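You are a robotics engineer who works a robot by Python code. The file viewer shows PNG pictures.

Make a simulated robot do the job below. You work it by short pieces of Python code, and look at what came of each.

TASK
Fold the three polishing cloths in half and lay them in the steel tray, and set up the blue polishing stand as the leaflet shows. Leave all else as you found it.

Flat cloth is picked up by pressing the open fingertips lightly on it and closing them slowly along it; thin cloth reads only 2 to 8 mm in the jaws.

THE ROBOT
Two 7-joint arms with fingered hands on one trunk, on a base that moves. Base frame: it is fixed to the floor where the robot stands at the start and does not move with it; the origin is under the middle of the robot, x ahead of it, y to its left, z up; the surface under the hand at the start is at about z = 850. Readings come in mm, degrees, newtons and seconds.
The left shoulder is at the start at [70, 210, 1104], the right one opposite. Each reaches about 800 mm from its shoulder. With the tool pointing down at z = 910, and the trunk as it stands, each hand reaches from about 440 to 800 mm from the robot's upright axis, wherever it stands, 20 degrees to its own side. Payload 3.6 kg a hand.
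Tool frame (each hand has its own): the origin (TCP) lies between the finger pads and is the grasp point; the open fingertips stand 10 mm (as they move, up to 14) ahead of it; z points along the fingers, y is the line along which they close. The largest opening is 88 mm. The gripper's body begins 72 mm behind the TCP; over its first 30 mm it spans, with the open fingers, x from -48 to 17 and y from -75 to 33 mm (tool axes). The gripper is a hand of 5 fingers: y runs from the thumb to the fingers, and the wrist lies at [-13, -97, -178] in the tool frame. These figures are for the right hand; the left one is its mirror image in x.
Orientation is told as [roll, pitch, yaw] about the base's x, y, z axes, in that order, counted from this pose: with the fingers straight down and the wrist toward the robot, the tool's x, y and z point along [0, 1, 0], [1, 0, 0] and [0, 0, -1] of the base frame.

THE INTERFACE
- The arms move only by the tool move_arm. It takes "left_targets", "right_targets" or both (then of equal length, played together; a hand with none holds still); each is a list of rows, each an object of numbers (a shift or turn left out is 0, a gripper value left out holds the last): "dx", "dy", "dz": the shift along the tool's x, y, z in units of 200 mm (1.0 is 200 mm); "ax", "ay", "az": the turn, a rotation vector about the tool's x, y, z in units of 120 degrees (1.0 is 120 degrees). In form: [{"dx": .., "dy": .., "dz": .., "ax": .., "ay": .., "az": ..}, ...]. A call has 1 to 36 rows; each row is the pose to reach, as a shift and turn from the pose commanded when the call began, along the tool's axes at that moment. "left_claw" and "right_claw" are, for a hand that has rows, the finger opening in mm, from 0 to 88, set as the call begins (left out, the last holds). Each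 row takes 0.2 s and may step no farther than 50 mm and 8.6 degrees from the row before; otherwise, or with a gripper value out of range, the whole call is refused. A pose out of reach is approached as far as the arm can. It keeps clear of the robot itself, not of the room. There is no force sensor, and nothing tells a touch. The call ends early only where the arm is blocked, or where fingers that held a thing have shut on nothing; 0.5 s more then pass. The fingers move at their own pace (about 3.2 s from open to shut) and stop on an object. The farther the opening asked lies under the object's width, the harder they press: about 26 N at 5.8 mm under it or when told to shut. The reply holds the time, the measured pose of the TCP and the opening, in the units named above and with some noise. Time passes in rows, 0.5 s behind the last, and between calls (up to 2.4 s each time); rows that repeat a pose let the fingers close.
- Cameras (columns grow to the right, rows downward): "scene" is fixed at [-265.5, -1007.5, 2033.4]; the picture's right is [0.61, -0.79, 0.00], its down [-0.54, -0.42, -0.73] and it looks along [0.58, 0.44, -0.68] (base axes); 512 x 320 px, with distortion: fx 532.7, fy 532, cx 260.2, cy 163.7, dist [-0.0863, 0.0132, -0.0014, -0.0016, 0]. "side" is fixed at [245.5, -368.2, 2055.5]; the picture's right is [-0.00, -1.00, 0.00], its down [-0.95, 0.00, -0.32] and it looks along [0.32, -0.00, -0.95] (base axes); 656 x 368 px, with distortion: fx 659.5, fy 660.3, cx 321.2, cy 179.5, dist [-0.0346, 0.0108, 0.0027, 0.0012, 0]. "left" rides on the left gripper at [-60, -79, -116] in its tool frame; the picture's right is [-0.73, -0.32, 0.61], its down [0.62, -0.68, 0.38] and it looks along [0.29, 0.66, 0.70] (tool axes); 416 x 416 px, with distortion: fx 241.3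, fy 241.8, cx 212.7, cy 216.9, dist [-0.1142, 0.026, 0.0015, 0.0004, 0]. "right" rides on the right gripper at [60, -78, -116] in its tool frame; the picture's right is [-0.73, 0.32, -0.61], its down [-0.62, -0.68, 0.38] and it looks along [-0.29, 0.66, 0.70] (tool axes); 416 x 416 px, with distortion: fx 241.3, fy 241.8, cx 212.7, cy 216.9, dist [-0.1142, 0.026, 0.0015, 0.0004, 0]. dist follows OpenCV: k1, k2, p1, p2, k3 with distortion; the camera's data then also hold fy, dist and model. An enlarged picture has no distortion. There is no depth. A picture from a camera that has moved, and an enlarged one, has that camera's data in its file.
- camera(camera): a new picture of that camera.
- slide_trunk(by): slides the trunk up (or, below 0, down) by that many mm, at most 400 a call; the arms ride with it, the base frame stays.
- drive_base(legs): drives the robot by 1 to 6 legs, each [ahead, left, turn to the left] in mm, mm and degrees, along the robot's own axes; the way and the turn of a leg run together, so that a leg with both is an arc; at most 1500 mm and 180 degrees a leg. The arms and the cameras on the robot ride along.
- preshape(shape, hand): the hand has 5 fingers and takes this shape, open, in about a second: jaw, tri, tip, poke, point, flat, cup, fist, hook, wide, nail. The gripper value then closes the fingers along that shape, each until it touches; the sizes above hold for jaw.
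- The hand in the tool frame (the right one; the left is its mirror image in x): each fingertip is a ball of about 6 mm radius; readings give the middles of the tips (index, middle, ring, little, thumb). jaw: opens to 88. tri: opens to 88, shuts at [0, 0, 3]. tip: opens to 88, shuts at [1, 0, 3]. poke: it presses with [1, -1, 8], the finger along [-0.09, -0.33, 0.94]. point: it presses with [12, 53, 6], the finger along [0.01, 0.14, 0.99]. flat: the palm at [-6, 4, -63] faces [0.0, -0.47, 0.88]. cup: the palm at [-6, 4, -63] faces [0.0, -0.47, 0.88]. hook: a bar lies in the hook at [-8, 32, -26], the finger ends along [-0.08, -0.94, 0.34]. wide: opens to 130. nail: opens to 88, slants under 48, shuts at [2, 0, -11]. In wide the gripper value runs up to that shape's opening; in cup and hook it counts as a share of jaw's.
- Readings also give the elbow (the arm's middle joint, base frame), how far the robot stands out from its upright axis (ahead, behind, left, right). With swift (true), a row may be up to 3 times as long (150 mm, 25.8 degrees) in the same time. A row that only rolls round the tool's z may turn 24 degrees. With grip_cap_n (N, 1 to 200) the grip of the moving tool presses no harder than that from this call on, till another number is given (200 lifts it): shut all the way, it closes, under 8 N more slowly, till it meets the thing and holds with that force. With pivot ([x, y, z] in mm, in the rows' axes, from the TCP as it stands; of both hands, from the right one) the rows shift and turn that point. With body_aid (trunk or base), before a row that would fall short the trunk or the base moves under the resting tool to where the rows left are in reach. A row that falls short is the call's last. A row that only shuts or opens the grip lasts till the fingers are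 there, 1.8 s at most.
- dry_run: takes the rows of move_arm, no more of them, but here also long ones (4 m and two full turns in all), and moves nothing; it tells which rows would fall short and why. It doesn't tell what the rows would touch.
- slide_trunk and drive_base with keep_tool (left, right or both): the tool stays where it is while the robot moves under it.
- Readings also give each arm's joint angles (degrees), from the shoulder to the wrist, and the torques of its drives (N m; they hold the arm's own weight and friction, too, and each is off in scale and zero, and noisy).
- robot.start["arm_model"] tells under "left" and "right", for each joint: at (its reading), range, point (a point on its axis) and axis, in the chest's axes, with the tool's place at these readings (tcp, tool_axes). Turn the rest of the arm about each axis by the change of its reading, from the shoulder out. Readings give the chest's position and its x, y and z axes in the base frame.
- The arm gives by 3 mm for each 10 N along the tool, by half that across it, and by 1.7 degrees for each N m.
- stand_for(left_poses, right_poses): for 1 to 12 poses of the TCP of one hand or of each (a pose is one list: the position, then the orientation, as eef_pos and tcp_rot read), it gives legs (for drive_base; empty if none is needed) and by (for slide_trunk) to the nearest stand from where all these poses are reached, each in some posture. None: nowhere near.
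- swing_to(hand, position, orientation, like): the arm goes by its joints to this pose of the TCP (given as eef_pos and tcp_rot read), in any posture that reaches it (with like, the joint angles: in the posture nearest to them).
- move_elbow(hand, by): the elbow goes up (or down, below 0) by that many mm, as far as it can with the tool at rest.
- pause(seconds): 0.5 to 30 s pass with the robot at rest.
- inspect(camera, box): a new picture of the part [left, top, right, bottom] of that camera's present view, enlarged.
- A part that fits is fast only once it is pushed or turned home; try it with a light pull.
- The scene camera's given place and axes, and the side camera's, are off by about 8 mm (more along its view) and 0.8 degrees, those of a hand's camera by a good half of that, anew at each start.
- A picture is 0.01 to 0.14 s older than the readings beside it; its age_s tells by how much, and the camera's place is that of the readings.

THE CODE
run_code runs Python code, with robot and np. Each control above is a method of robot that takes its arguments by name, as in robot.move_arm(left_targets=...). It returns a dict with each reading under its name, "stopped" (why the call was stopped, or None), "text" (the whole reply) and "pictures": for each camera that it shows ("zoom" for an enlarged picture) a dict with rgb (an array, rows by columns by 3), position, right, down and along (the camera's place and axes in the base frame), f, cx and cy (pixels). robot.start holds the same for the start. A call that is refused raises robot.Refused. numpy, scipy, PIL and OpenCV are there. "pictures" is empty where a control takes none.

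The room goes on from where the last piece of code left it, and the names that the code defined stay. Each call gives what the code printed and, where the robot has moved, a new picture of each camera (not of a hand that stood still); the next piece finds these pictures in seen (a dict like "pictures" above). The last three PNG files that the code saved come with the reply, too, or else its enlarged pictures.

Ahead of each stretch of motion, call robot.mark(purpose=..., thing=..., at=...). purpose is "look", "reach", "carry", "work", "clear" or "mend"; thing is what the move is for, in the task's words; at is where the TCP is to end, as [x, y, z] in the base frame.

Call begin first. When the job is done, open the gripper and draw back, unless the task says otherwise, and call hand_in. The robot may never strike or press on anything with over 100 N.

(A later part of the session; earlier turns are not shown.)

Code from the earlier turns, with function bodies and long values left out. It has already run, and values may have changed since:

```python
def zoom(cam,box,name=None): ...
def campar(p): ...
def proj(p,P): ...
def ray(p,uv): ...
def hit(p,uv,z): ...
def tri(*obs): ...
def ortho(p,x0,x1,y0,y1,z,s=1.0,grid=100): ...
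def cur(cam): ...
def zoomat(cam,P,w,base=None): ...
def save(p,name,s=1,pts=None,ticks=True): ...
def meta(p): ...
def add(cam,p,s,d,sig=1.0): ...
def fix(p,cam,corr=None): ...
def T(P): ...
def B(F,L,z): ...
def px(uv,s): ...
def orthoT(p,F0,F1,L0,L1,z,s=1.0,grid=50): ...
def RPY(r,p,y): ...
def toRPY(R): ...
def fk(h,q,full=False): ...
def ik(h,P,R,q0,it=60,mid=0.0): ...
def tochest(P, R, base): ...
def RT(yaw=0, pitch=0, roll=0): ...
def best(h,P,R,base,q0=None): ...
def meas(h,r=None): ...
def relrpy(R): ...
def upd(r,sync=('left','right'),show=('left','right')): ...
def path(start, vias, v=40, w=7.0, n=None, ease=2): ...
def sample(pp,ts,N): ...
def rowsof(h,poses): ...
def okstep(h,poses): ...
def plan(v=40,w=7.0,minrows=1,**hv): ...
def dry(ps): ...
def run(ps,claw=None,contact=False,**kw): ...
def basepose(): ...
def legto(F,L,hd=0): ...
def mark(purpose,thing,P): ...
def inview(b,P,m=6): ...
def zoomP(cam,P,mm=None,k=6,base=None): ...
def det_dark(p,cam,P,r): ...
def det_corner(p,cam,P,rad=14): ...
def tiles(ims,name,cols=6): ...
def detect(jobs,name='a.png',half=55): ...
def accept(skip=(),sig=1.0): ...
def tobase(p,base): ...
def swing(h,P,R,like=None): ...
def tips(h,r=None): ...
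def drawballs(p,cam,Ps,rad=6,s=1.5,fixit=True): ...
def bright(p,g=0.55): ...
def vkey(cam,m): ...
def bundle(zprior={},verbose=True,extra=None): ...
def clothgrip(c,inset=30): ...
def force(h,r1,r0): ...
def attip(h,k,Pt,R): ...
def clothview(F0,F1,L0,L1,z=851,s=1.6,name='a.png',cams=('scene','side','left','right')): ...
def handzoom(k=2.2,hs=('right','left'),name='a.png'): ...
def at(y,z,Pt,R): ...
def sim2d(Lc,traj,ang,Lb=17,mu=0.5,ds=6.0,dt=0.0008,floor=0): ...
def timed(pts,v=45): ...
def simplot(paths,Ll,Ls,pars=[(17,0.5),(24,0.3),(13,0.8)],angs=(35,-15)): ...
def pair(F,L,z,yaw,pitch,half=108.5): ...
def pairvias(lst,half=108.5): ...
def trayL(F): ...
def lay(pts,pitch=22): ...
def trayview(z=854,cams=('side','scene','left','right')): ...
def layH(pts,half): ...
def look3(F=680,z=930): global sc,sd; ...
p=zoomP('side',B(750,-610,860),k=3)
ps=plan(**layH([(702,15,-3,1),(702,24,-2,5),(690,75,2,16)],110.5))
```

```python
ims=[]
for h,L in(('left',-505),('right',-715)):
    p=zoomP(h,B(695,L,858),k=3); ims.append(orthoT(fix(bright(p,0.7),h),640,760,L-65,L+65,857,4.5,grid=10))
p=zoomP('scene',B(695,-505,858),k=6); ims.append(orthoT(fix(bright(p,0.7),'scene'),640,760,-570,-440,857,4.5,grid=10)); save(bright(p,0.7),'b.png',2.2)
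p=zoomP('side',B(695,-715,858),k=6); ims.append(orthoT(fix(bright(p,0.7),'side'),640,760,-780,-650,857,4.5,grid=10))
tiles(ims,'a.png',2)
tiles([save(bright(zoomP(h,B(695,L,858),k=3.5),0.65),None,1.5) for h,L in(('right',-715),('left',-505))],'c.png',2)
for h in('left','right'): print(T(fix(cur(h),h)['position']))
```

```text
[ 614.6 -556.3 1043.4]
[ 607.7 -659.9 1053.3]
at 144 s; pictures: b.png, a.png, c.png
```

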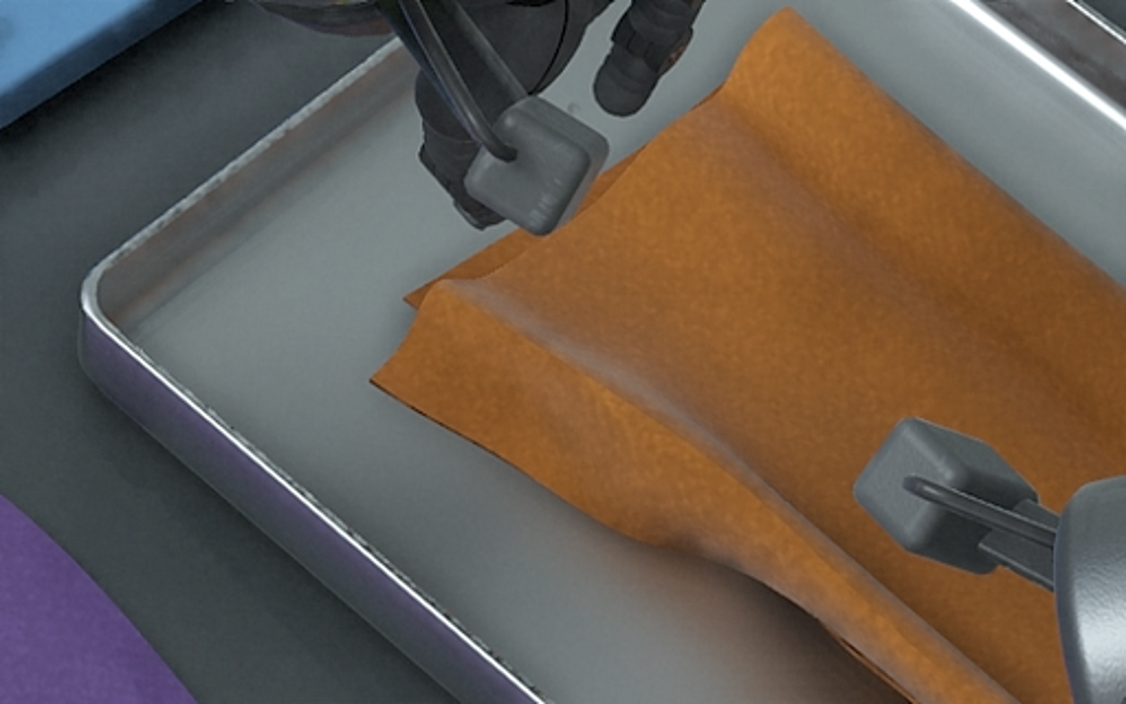

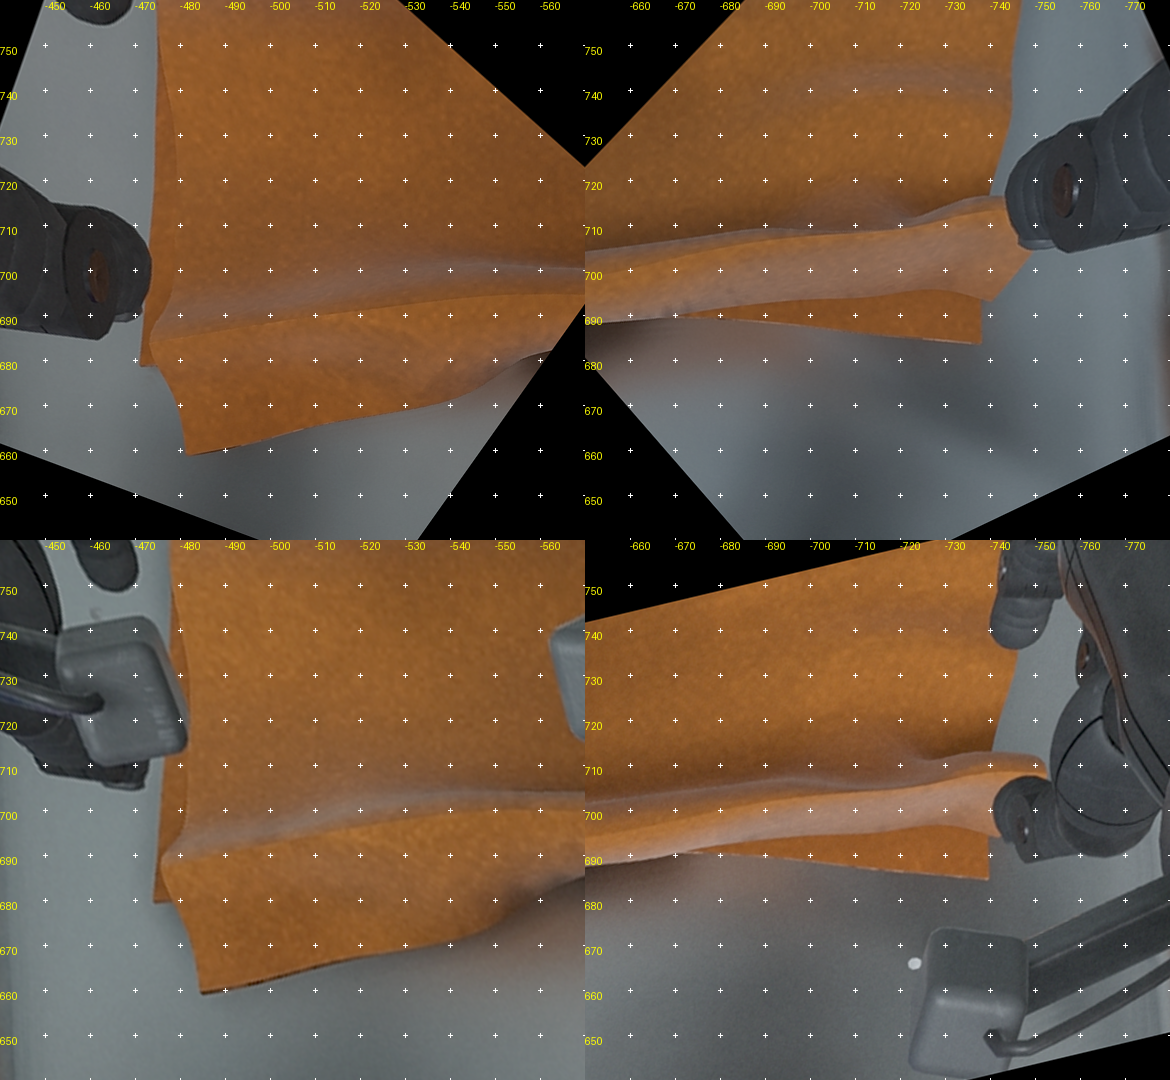

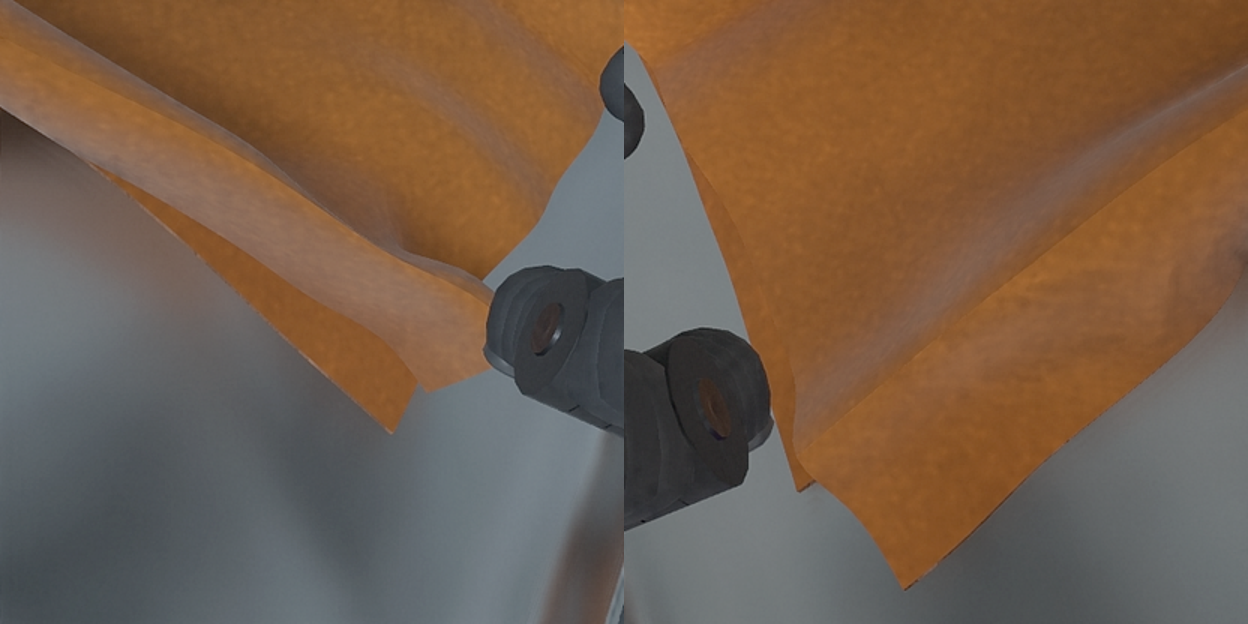

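```python
aL=B(684.5,-502,861.0); aR=B(701.5,-719,868.3)
mark('mend','orange polishing cloth',aL)
ps=plan(left=[(aL+B(0,0,26),RT(3,2.5),16),(aL,RT(3,2.5),7)],right=[(aR+B(0,0,22),RT(3,0),16),(aR,RT(3,0),7)]); dry(ps)
r=run(ps,claw={'left':20,'right':22},contact=True)
for h in('left','right'): print(r[h+'_fingertips'],T(tips(h)[0]),T(tips(h)[4]))
handzoom(k=3)
```

```text
rows 8 ['every row is in reach']
  err left [0.3 0.3 3.7]
  err right [ 0.2 -0.5  0.5]
t 147.0 stopped None base [  -0.4 -582.9] 0.6 chest 1181.6
  left [ 684.8 -501.7  864.7] ypr [ 2.9  2.6 -0.1] open 18.8 q [80.0, 17.0, -101.0, 63.0, 49.0, -52.0, 68.0] elb [ 366. -310. 1124.] tq [9.41, -1.75, 4.32, 0.01, 0.02, 0.28, 0.0]
  right [ 701.7 -719.5  868.8] ypr [ 2.9  0.5 -0. ] open 22.5 q [76.0, 24.0, -90.0, 60.0, 54.0, -50.0, 47.0] elb [ 358. -888. 1109.] tq [16.72, 0.51, 5.0, 0.84, -0.23, 0.41, 0.06]
  >> ["left joints allow a turn about the tool's z of: [30.0, -50.0]", "right joints allow a turn about the tool's z of: [60.0, -50.0]"]
[[0.0, 14.7, 2.6], [7.4, -2.4, -38.9], [20.7, -6.2, -47.3], [30.6, -7.4, -51.9], [-0.2, -16.7, 2.8]] [ 699.6 -500.9  862.8] [ 668.3 -502.7  861.1]
[[-0.1, 17.0, 2.3], [-7.7, -3.0, -39.9], [-21.2, -6.0, -47.3], [-29.2, -6.5, -52.0], [0.1, -18.5, 1.4]] [ 718.7 -718.7  866.6] [ 683.3 -720.3  867.2]
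at 147 s; pictures: scene, right, left, side, a.png
```

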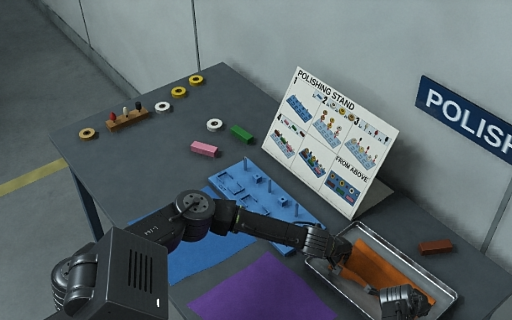

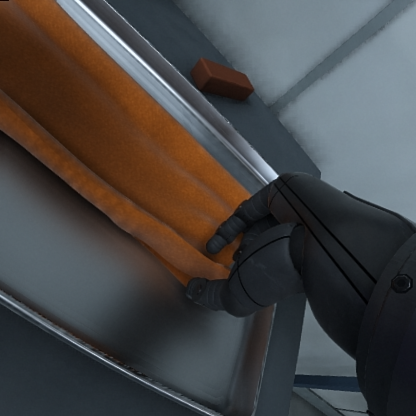

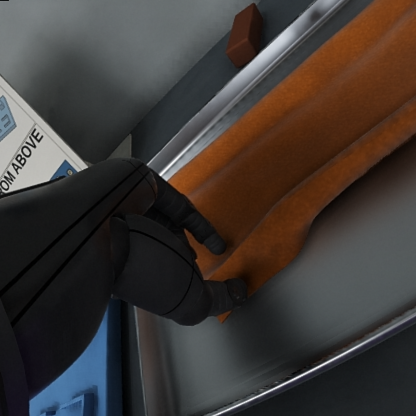

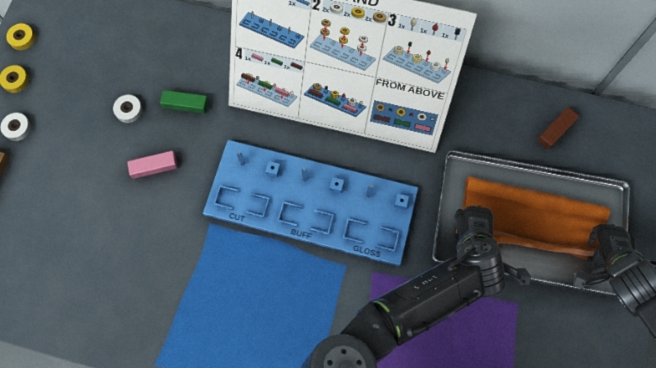

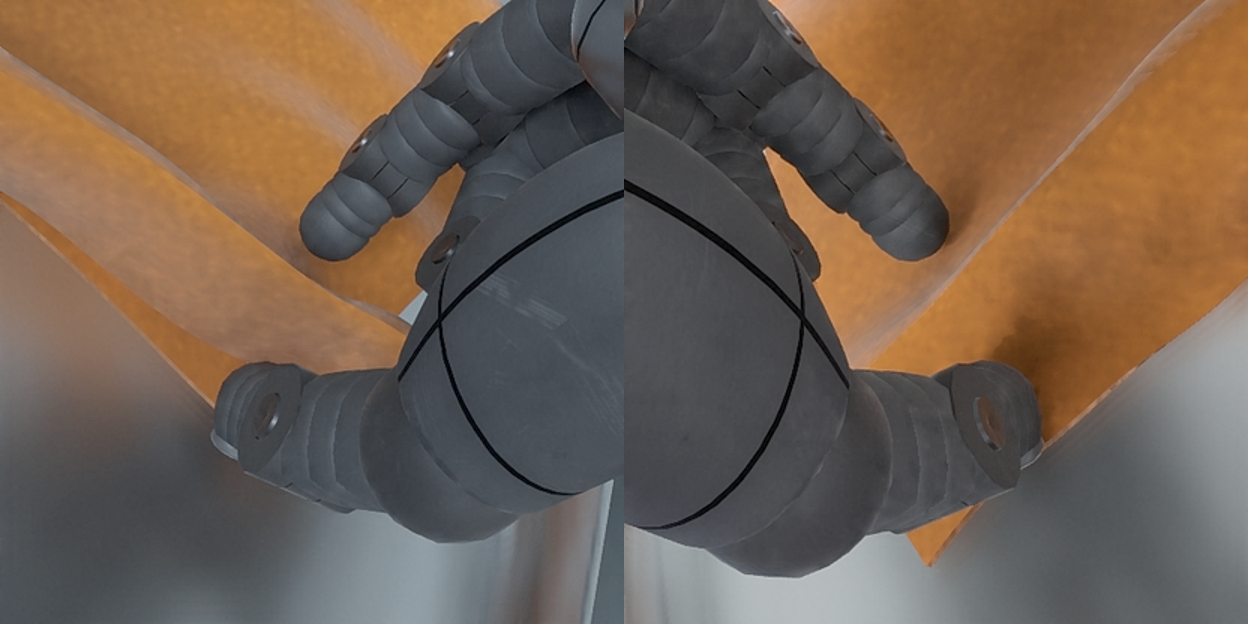

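```python
r=run({'left':[(aL+B(0,0,0.5),RT(3,2.5))]*3,'right':[(aR,RT(3,0))]*3},claw=0,contact=True,grip_cap_n=15)
for h in('left','right'): print(r[h+'_fingertips'])
ps=plan(left=[(B(700,-501,893),RT(3,5))],right=[(B(714,-719,895),RT(3,5))],v=9)
r=run(ps)
handzoom(k=2)
```

```text
err left [0.1 0.3 3.5]
  err right [ 0.3 -0.2  0.5]
t 150.3 stopped None base [  -0.4 -582.9] 0.6 chest 1181.7
  left [ 684.6 -501.7  865. ] ypr [ 3.   2.7 -0.1] open 0.0 q [80.0, 17.0, -101.0, 63.0, 49.0, -52.0, 69.0] elb [ 365. -309. 1124.] tq [9.05, -1.75, 4.76, -0.1, 0.0, 0.15, -0.02]
  right [ 701.8 -719.2  868.8] ypr [ 2.9  0.5 -0. ] open 0.0 q [76.0, 24.0, -90.0, 60.0, 54.0, -50.0, 47.0] elb [ 358. -887. 1110.] tq [14.41, 0.22, 4.39, 0.73, -0.23, 0.24, -0.01]
  >> ["left joints allow a turn about the tool's z of: [30.0, -50.0]", "right joints allow a turn about the tool's z of: [60.0, -50.0]"]
[[-0.6, 5.5, 3.4], [7.7, -1.9, -49.1], [21.0, -3.5, -54.9], [30.7, -4.4, -59.5], [0.2, -5.5, 4.4]]
[[0.6, 7.6, 4.4], [-7.0, -1.4, -49.7], [-20.9, -4.1, -55.1], [-31.3, -4.5, -58.8], [-0.3, -4.5, 3.9]]
  err left [0.1 0.3 0.9]
  err right [ 0.9 -0.3 -1.2]
t 151.8 stopped None base [  -0.4 -582.9] 0.6 chest 1181.6
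  left [ 700.1 -500.7  893.9] ypr [3.  5.  0.1] open 0.0 q [82.0, 17.0, -100.0, 63.0, 49.0, -53.0, 67.0] elb [ 367. -310. 1136.] tq [12.5, -1.12, 7.32, 0.29, -0.54, 0.39, 0.01]
  right [ 714.9 -719.3  893.8] ypr [2.9 5.3 0.1] open 0.0 q [77.0, 25.0, -89.0, 63.0, 50.0, -48.0, 50.0] elb [ 357. -895. 1117.] tq [16.09, 0.84, 5.42, 1.22, -0.41, 0.45, 0.08]
  >> ["left joints allow a turn about the tool's z of: [70.0, -50.0]", "right joints allow a turn about the tool's z of: [60.0, -50.0]"]
at 152 s; pictures: scene, right, left, side, a.png
```

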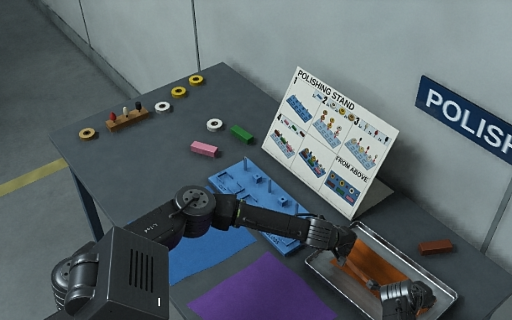

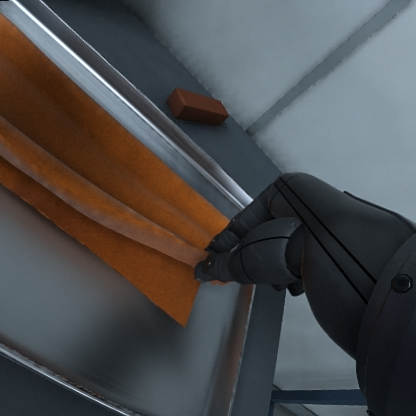

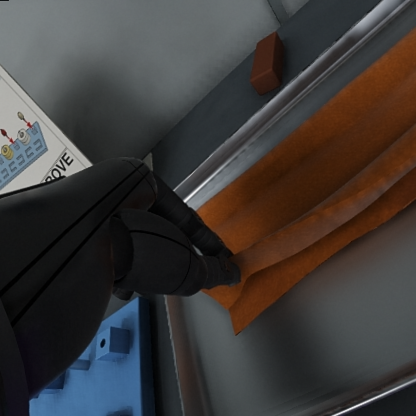

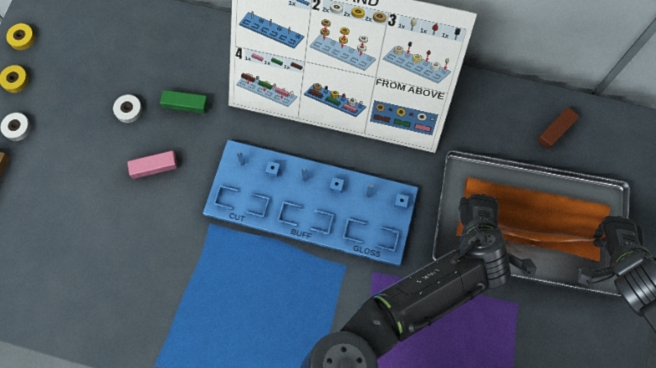

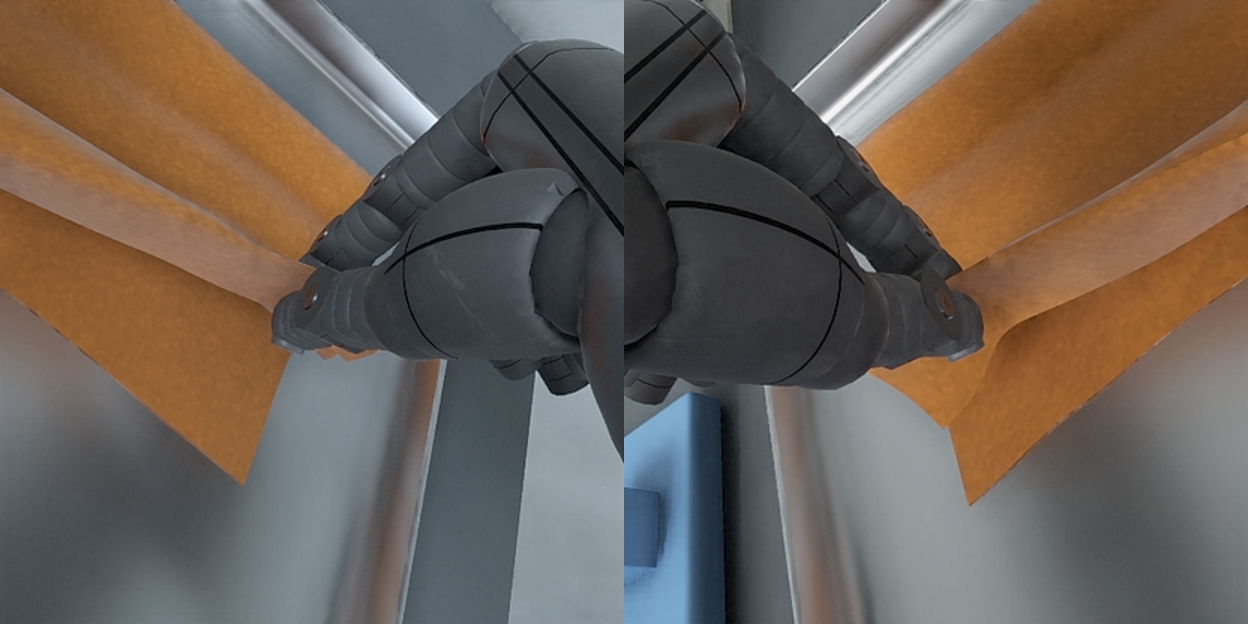

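```python
mark('mend','orange polishing cloth',B(722,-498,871))
ps=plan(**layH([(765,82,18,20),(828,90,36,18)],109.5)); dry(ps)
r=run(ps)
ps=plan(**layH([(797,52,26,14),(757,23,12,13),(726,13,2,9)],109.5)); dry(ps)
r=run(ps)
trayview(z=858)
```

```text
rows 9 ['every row is in reach']
  err left [ 2.6 -0.6 -1.1]
  err right [ 2.3  0.6 -0.8]
t 154.5 stopped None base [  -0.4 -582.9] 0.6 chest 1181.3
  left [ 827.5 -493.3  946.9] ypr [ 2.4 35.8 -0. ] open 0.0 q [77.0, -3.0, -98.0, 18.0, 12.0, -22.0, 87.0] elb [ 365. -416. 1109.] tq [12.47, -2.21, 2.83, -0.11, -0.5, 0.16, 0.09]
  right [ 837.3 -710.9  947.2] ypr [ 2.5 35.8 -0.1] open 0.0 q [75.0, 5.0, -84.0, 22.0, 10.0, -15.0, 74.0] elb [ 371. -789. 1104.] tq [17.92, -0.31, 2.54, 0.98, -0.25, 0.16, 0.09]
  >> ["left joints allow a turn about the tool's z of: [20.0, 0.0]", "right joints allow a turn about the tool's z of: [10.0, 0.0]"]
rows 12 ['every row is in reach']
  err left [-2.1 -0.2  0.4]
  err right [-2.7 -1.   1.2]
t 158.1 stopped None base [  -0.4 -582.9] 0.6 chest 1180.9
  left [ 720.9 -497.6  871.4] ypr [2.7 2.3 0. ] open 0.0 q [78.0, 11.0, -95.0, 47.0, 54.0, -49.0, 55.0] elb [ 369. -342. 1116.] tq [12.44, -1.4, 5.97, 0.12, -0.41, 0.53, 0.04]
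  right [ 730.3 -717.1  872.2] ypr [2.5 2.3 0.2] open 0.0 q [76.0, 18.0, -90.0, 49.0, 57.0, -46.0, 42.0] elb [ 366. -860. 1110.] tq [17.37, 0.73, 4.42, 1.12, -0.32, 0.3, 0.08]
  >> ["left joints allow a turn about the tool's z of: [30.0, -30.0]", "right joints allow a turn about the tool's z of: [40.0, -30.0]"]
at 158 s; pictures: scene, right, left, side, a.png, b.png
```

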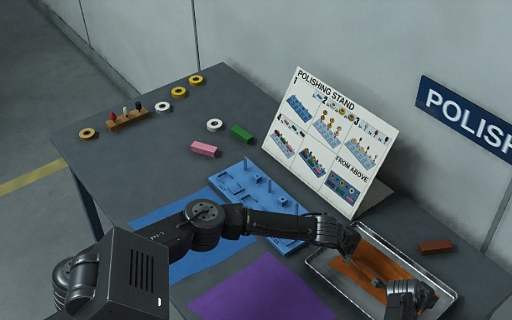

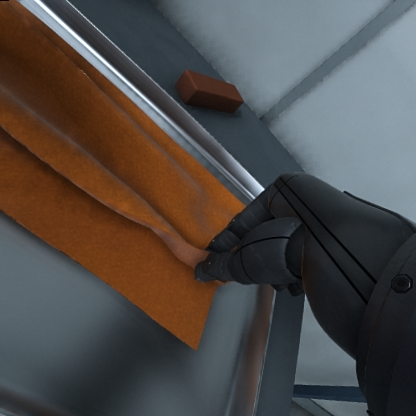

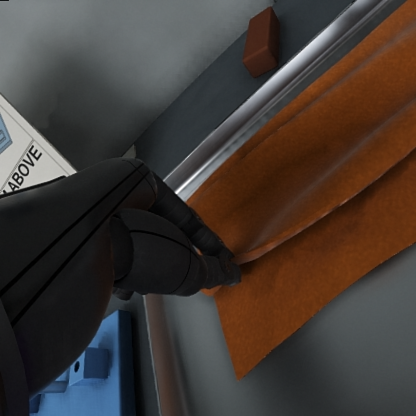

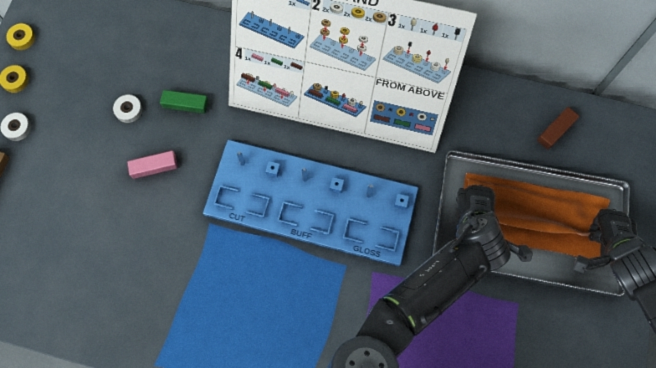

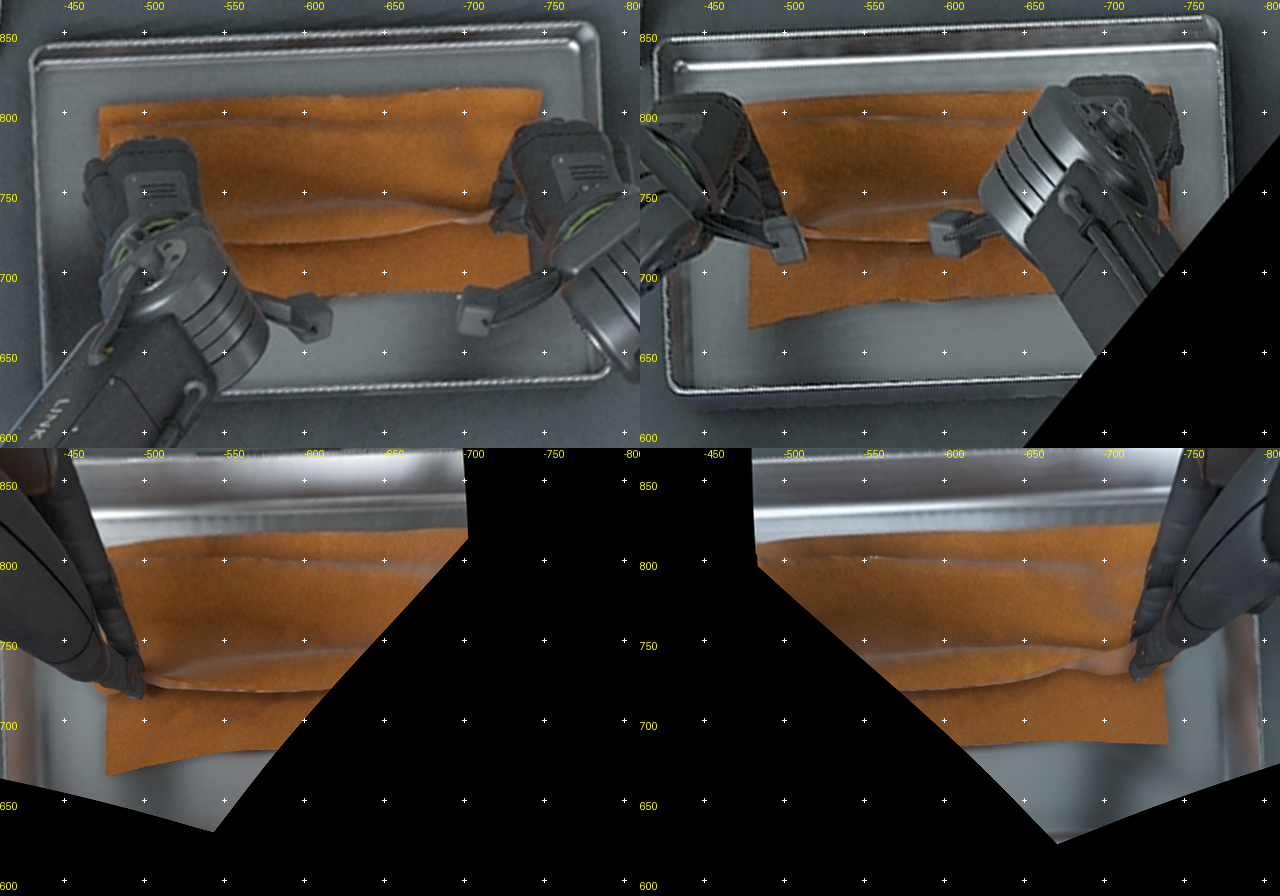

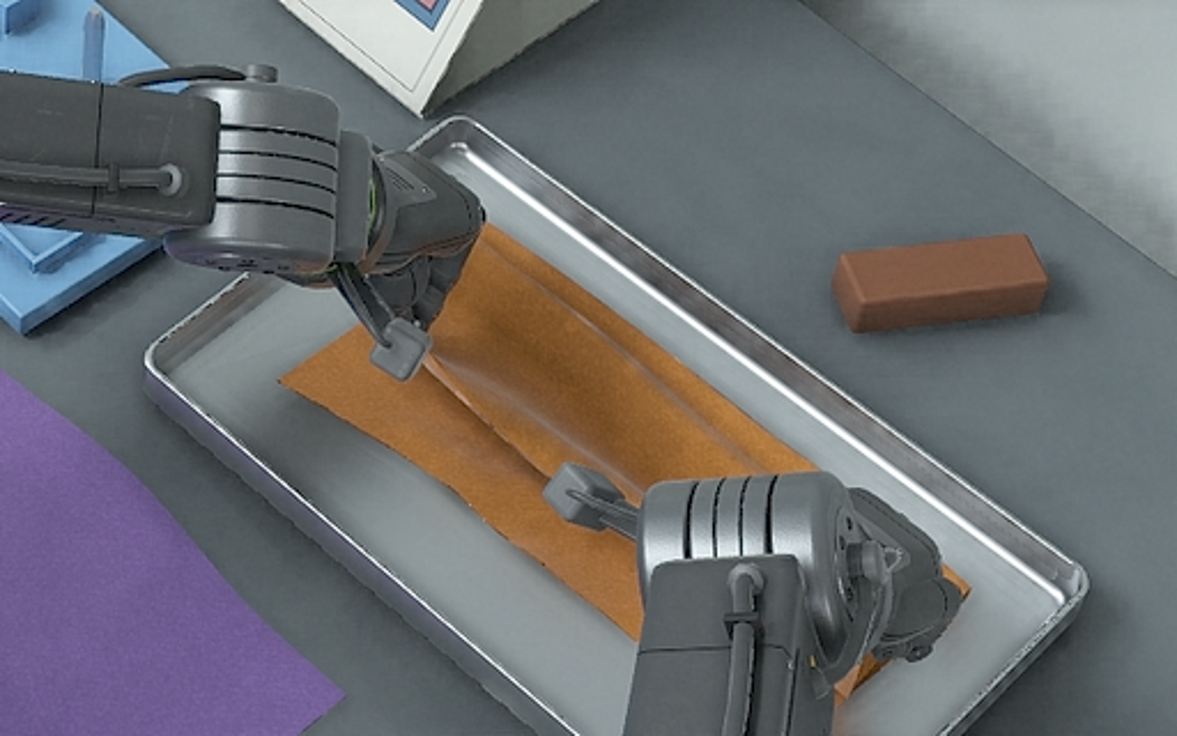

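```python
mark('mend','orange polishing cloth',B(697,-499,886))
R=RT(3,-3)
ps=plan(left=[(B(712,-498,884),RT(3,0),8),(B(695,-499,886),R,8)],right=[(B(724,-718,884),RT(3,0),8),(B(711,-719,886),R,8)]); dry(ps)
r=run(ps)
trayview(z=858)
handzoom(k=2,name='c.png')
```

```text
rows 6 ['every row is in reach']
  err left [-0.1  0.2  0. ]
  err right [-0.2  0.1  0.3]
t 159.7 stopped None base [  -0.4 -582.9] 0.6 chest 1182.3
  left [ 694.9 -498.8  886. ] ypr [ 3.1 -2.9  0.1] open 0.0 q [81.0, 14.0, -96.0, 55.0, 59.0, -56.0, 56.0] elb [ 369. -325. 1131.] tq [12.0, -0.98, 6.34, 0.34, -0.48, 0.41, 0.02]
  right [ 710.8 -718.9  886.3] ypr [ 3.1 -3.2 -0.2] open 0.0 q [78.0, 20.0, -88.0, 53.0, 61.0, -53.0, 39.0] elb [ 365. -871. 1121.] tq [17.31, 0.7, 4.7, 1.21, -0.28, 0.29, 0.07]
  >> ["left joints allow a turn about the tool's z of: [50.0, -40.0]", "right joints allow a turn about the tool's z of: [50.0, -40.0]"]
at 160 s; pictures: scene, right, left, side, a.png, b.png, c.png
```

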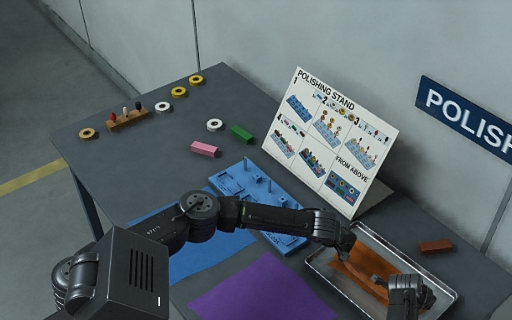

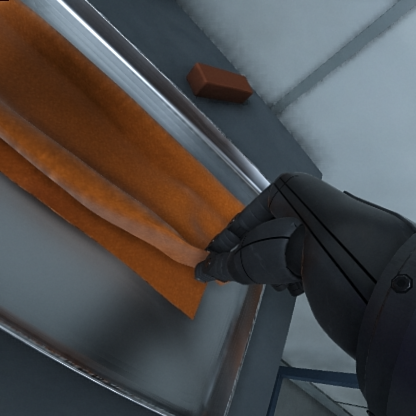

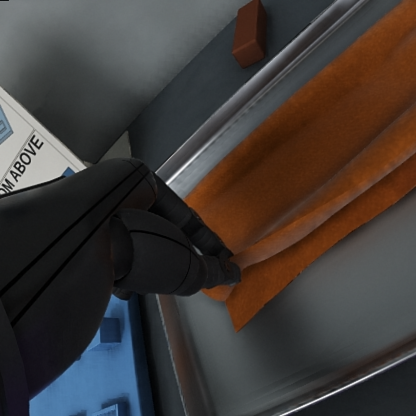

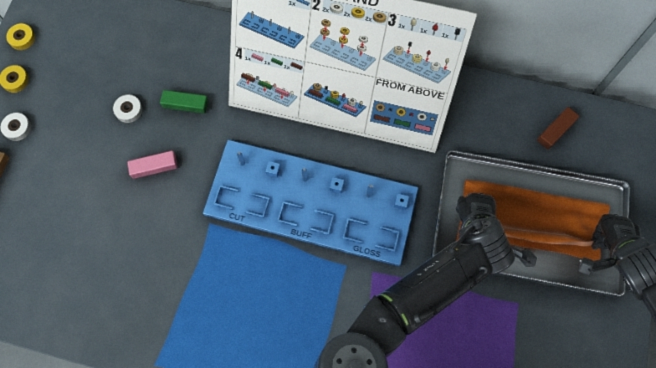

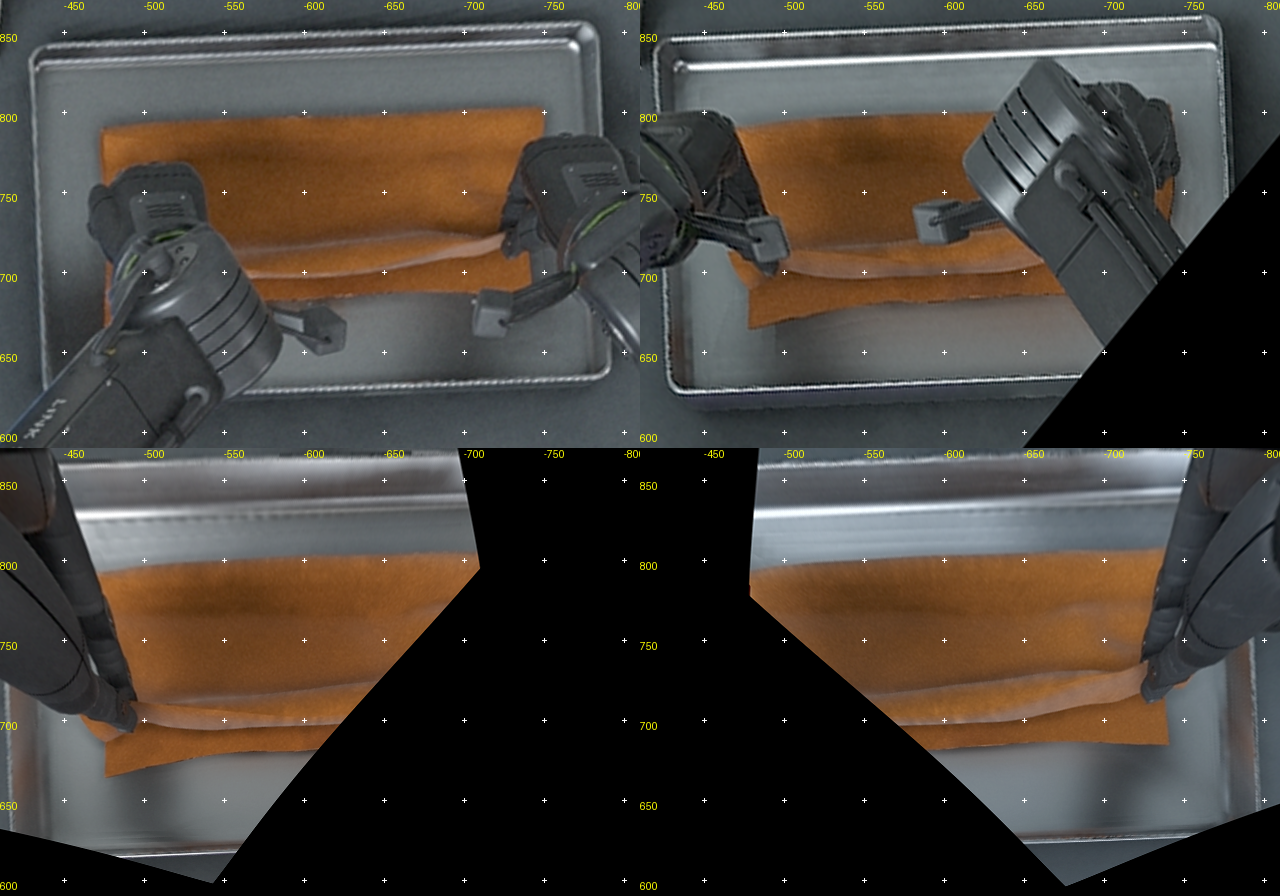

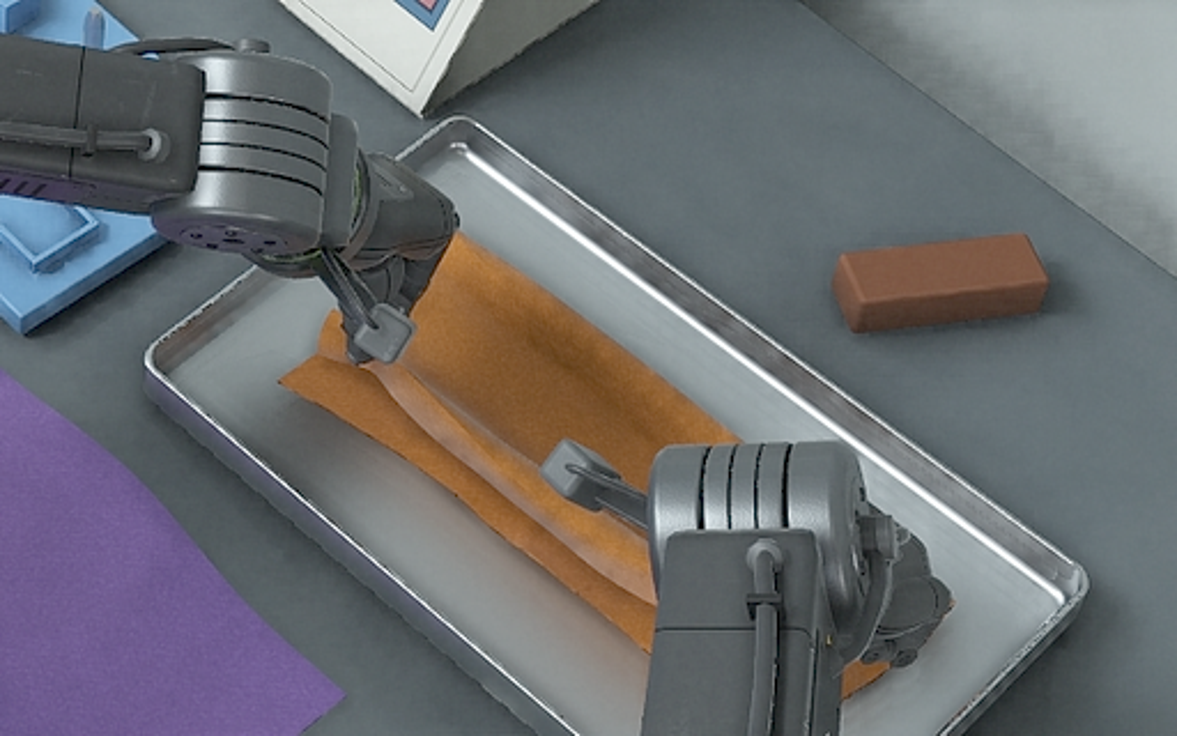

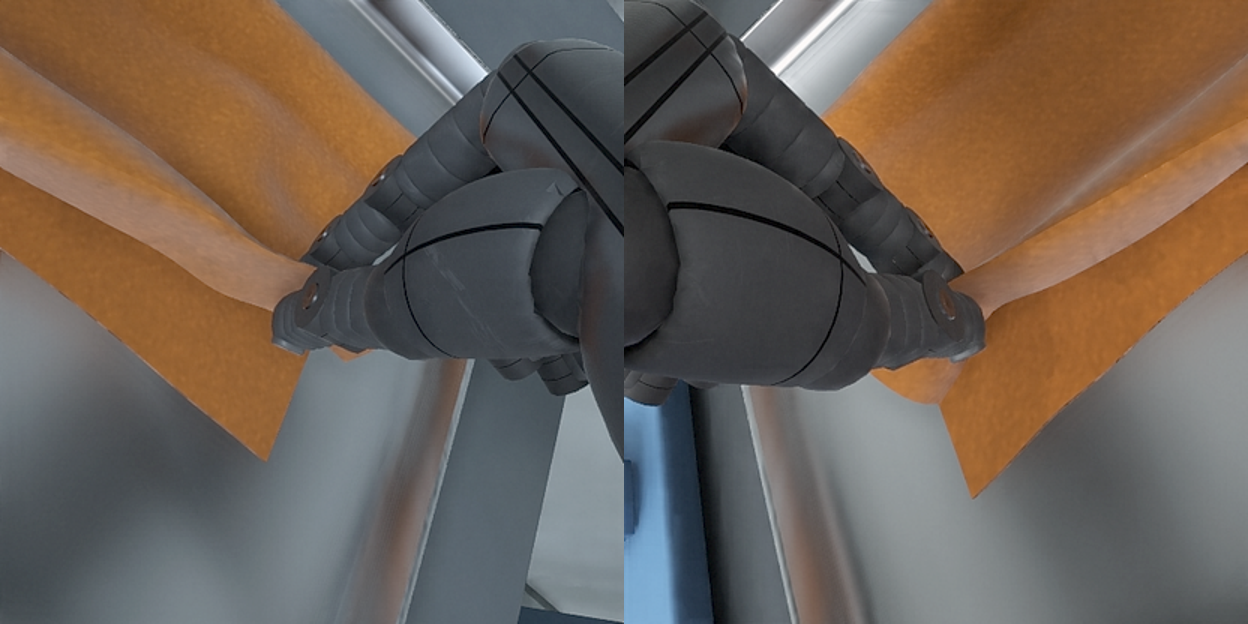

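```python
mark('mend','orange polishing cloth',B(590,-503,895))
ps=plan(**layH([(745,130,15,30),(816,268,35,28)],109.8)); dry(ps)
r=run(ps)
look3(780,930)
```

```text
rows 11 ['every row is in reach']
  err left [0.9 0.6 0.2]
  err right [ 0.2 -0.3  0. ]
t 162.4 stopped None base [  -0.4 -582.9] 0.6 chest 1181.3
  left [ 813.8 -492.4 1126.2] ypr [ 2.8 34.7 -0.5] open 0.0 q [96.0, 11.0, -94.0, 48.0, 35.0, -42.0, 67.0] elb [ 374. -340. 1209.] tq [12.65, -0.86, 6.17, -0.27, -0.61, 0.7, 0.1]
  right [ 823.2 -712.6 1126. ] ypr [ 2.8 34.9  0.2] open 0.0 q [91.0, 18.0, -83.0, 49.0, 37.0, -37.0, 52.0] elb [ 375. -859. 1190.] tq [17.63, -0.16, 4.68, 0.77, -0.4, 0.55, 0.07]
  >> ["left joints allow a turn about the tool's z of: [20.0, -30.0]", "right joints allow a turn about the tool's z of: [40.0, -10.0]"]
at 164 s; pictures: scene, right, left, side, b.png, c.png, a.png
```

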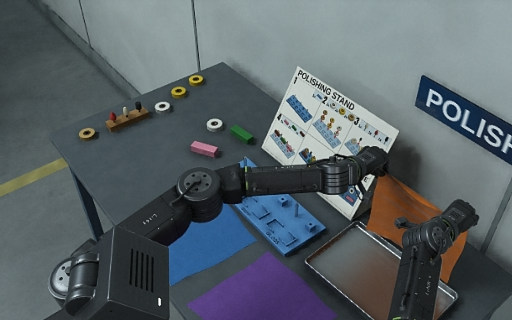

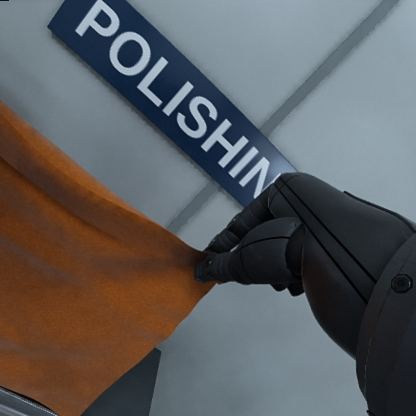

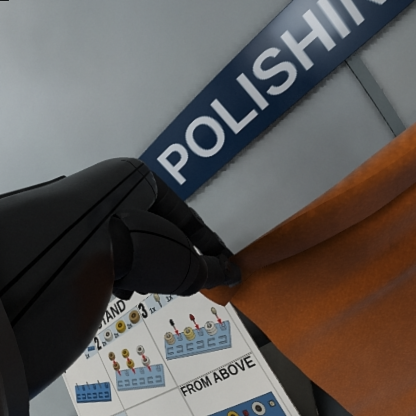

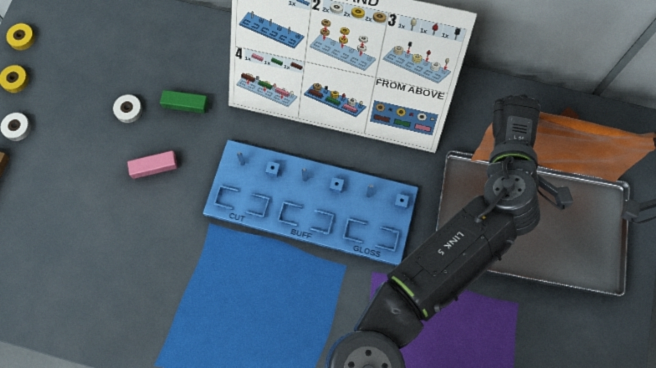

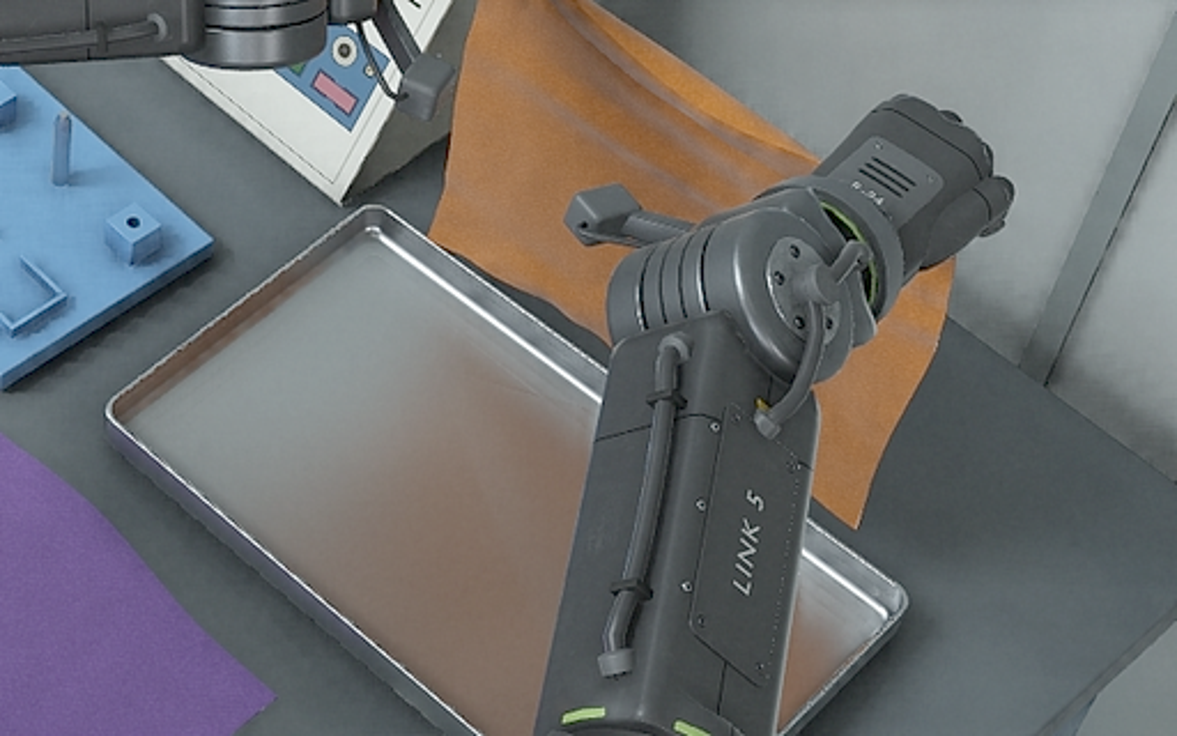

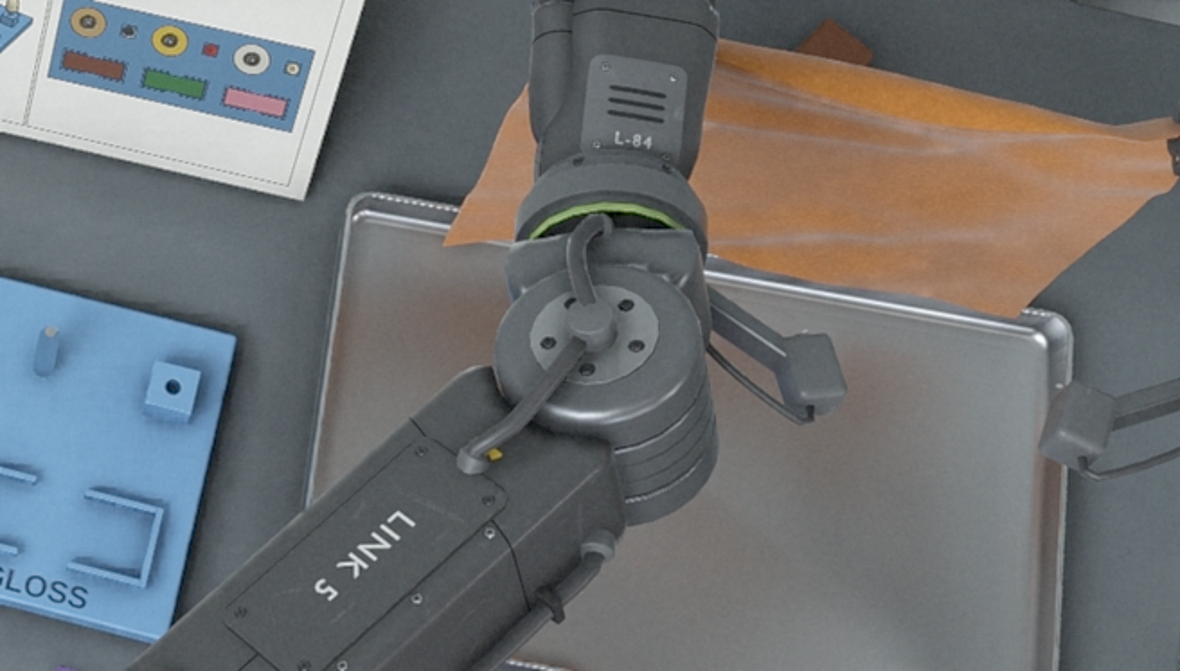

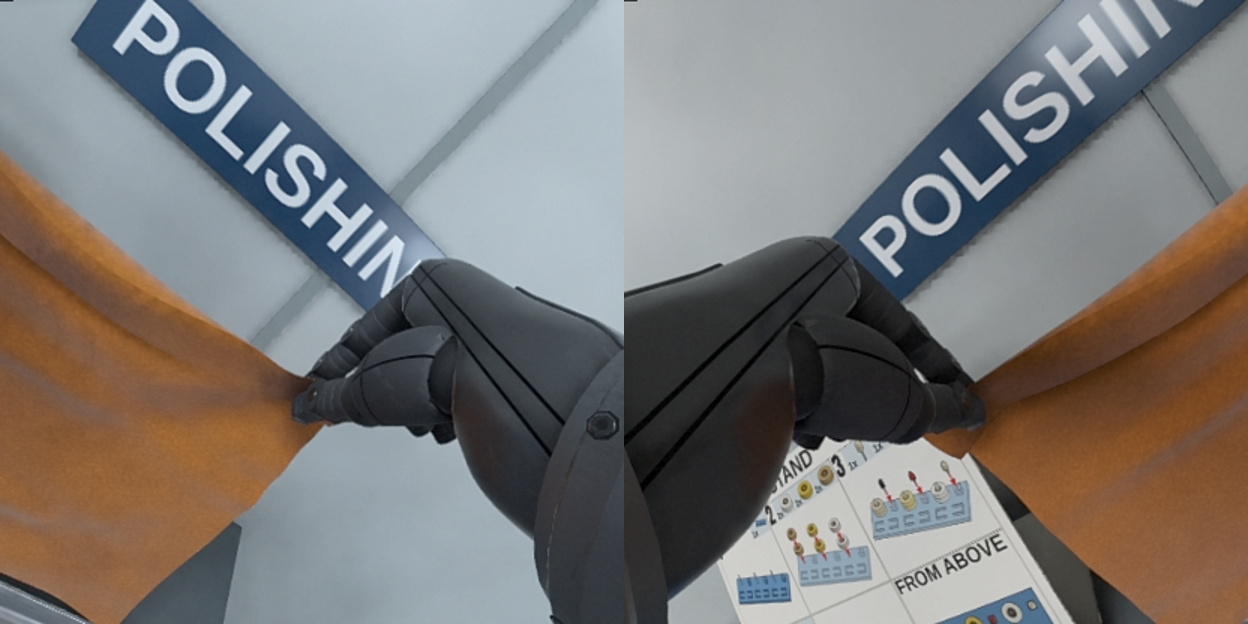

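```python
look3(780,930)
```

```text
at 164 s; pictures: b.png, c.png, a.png
```

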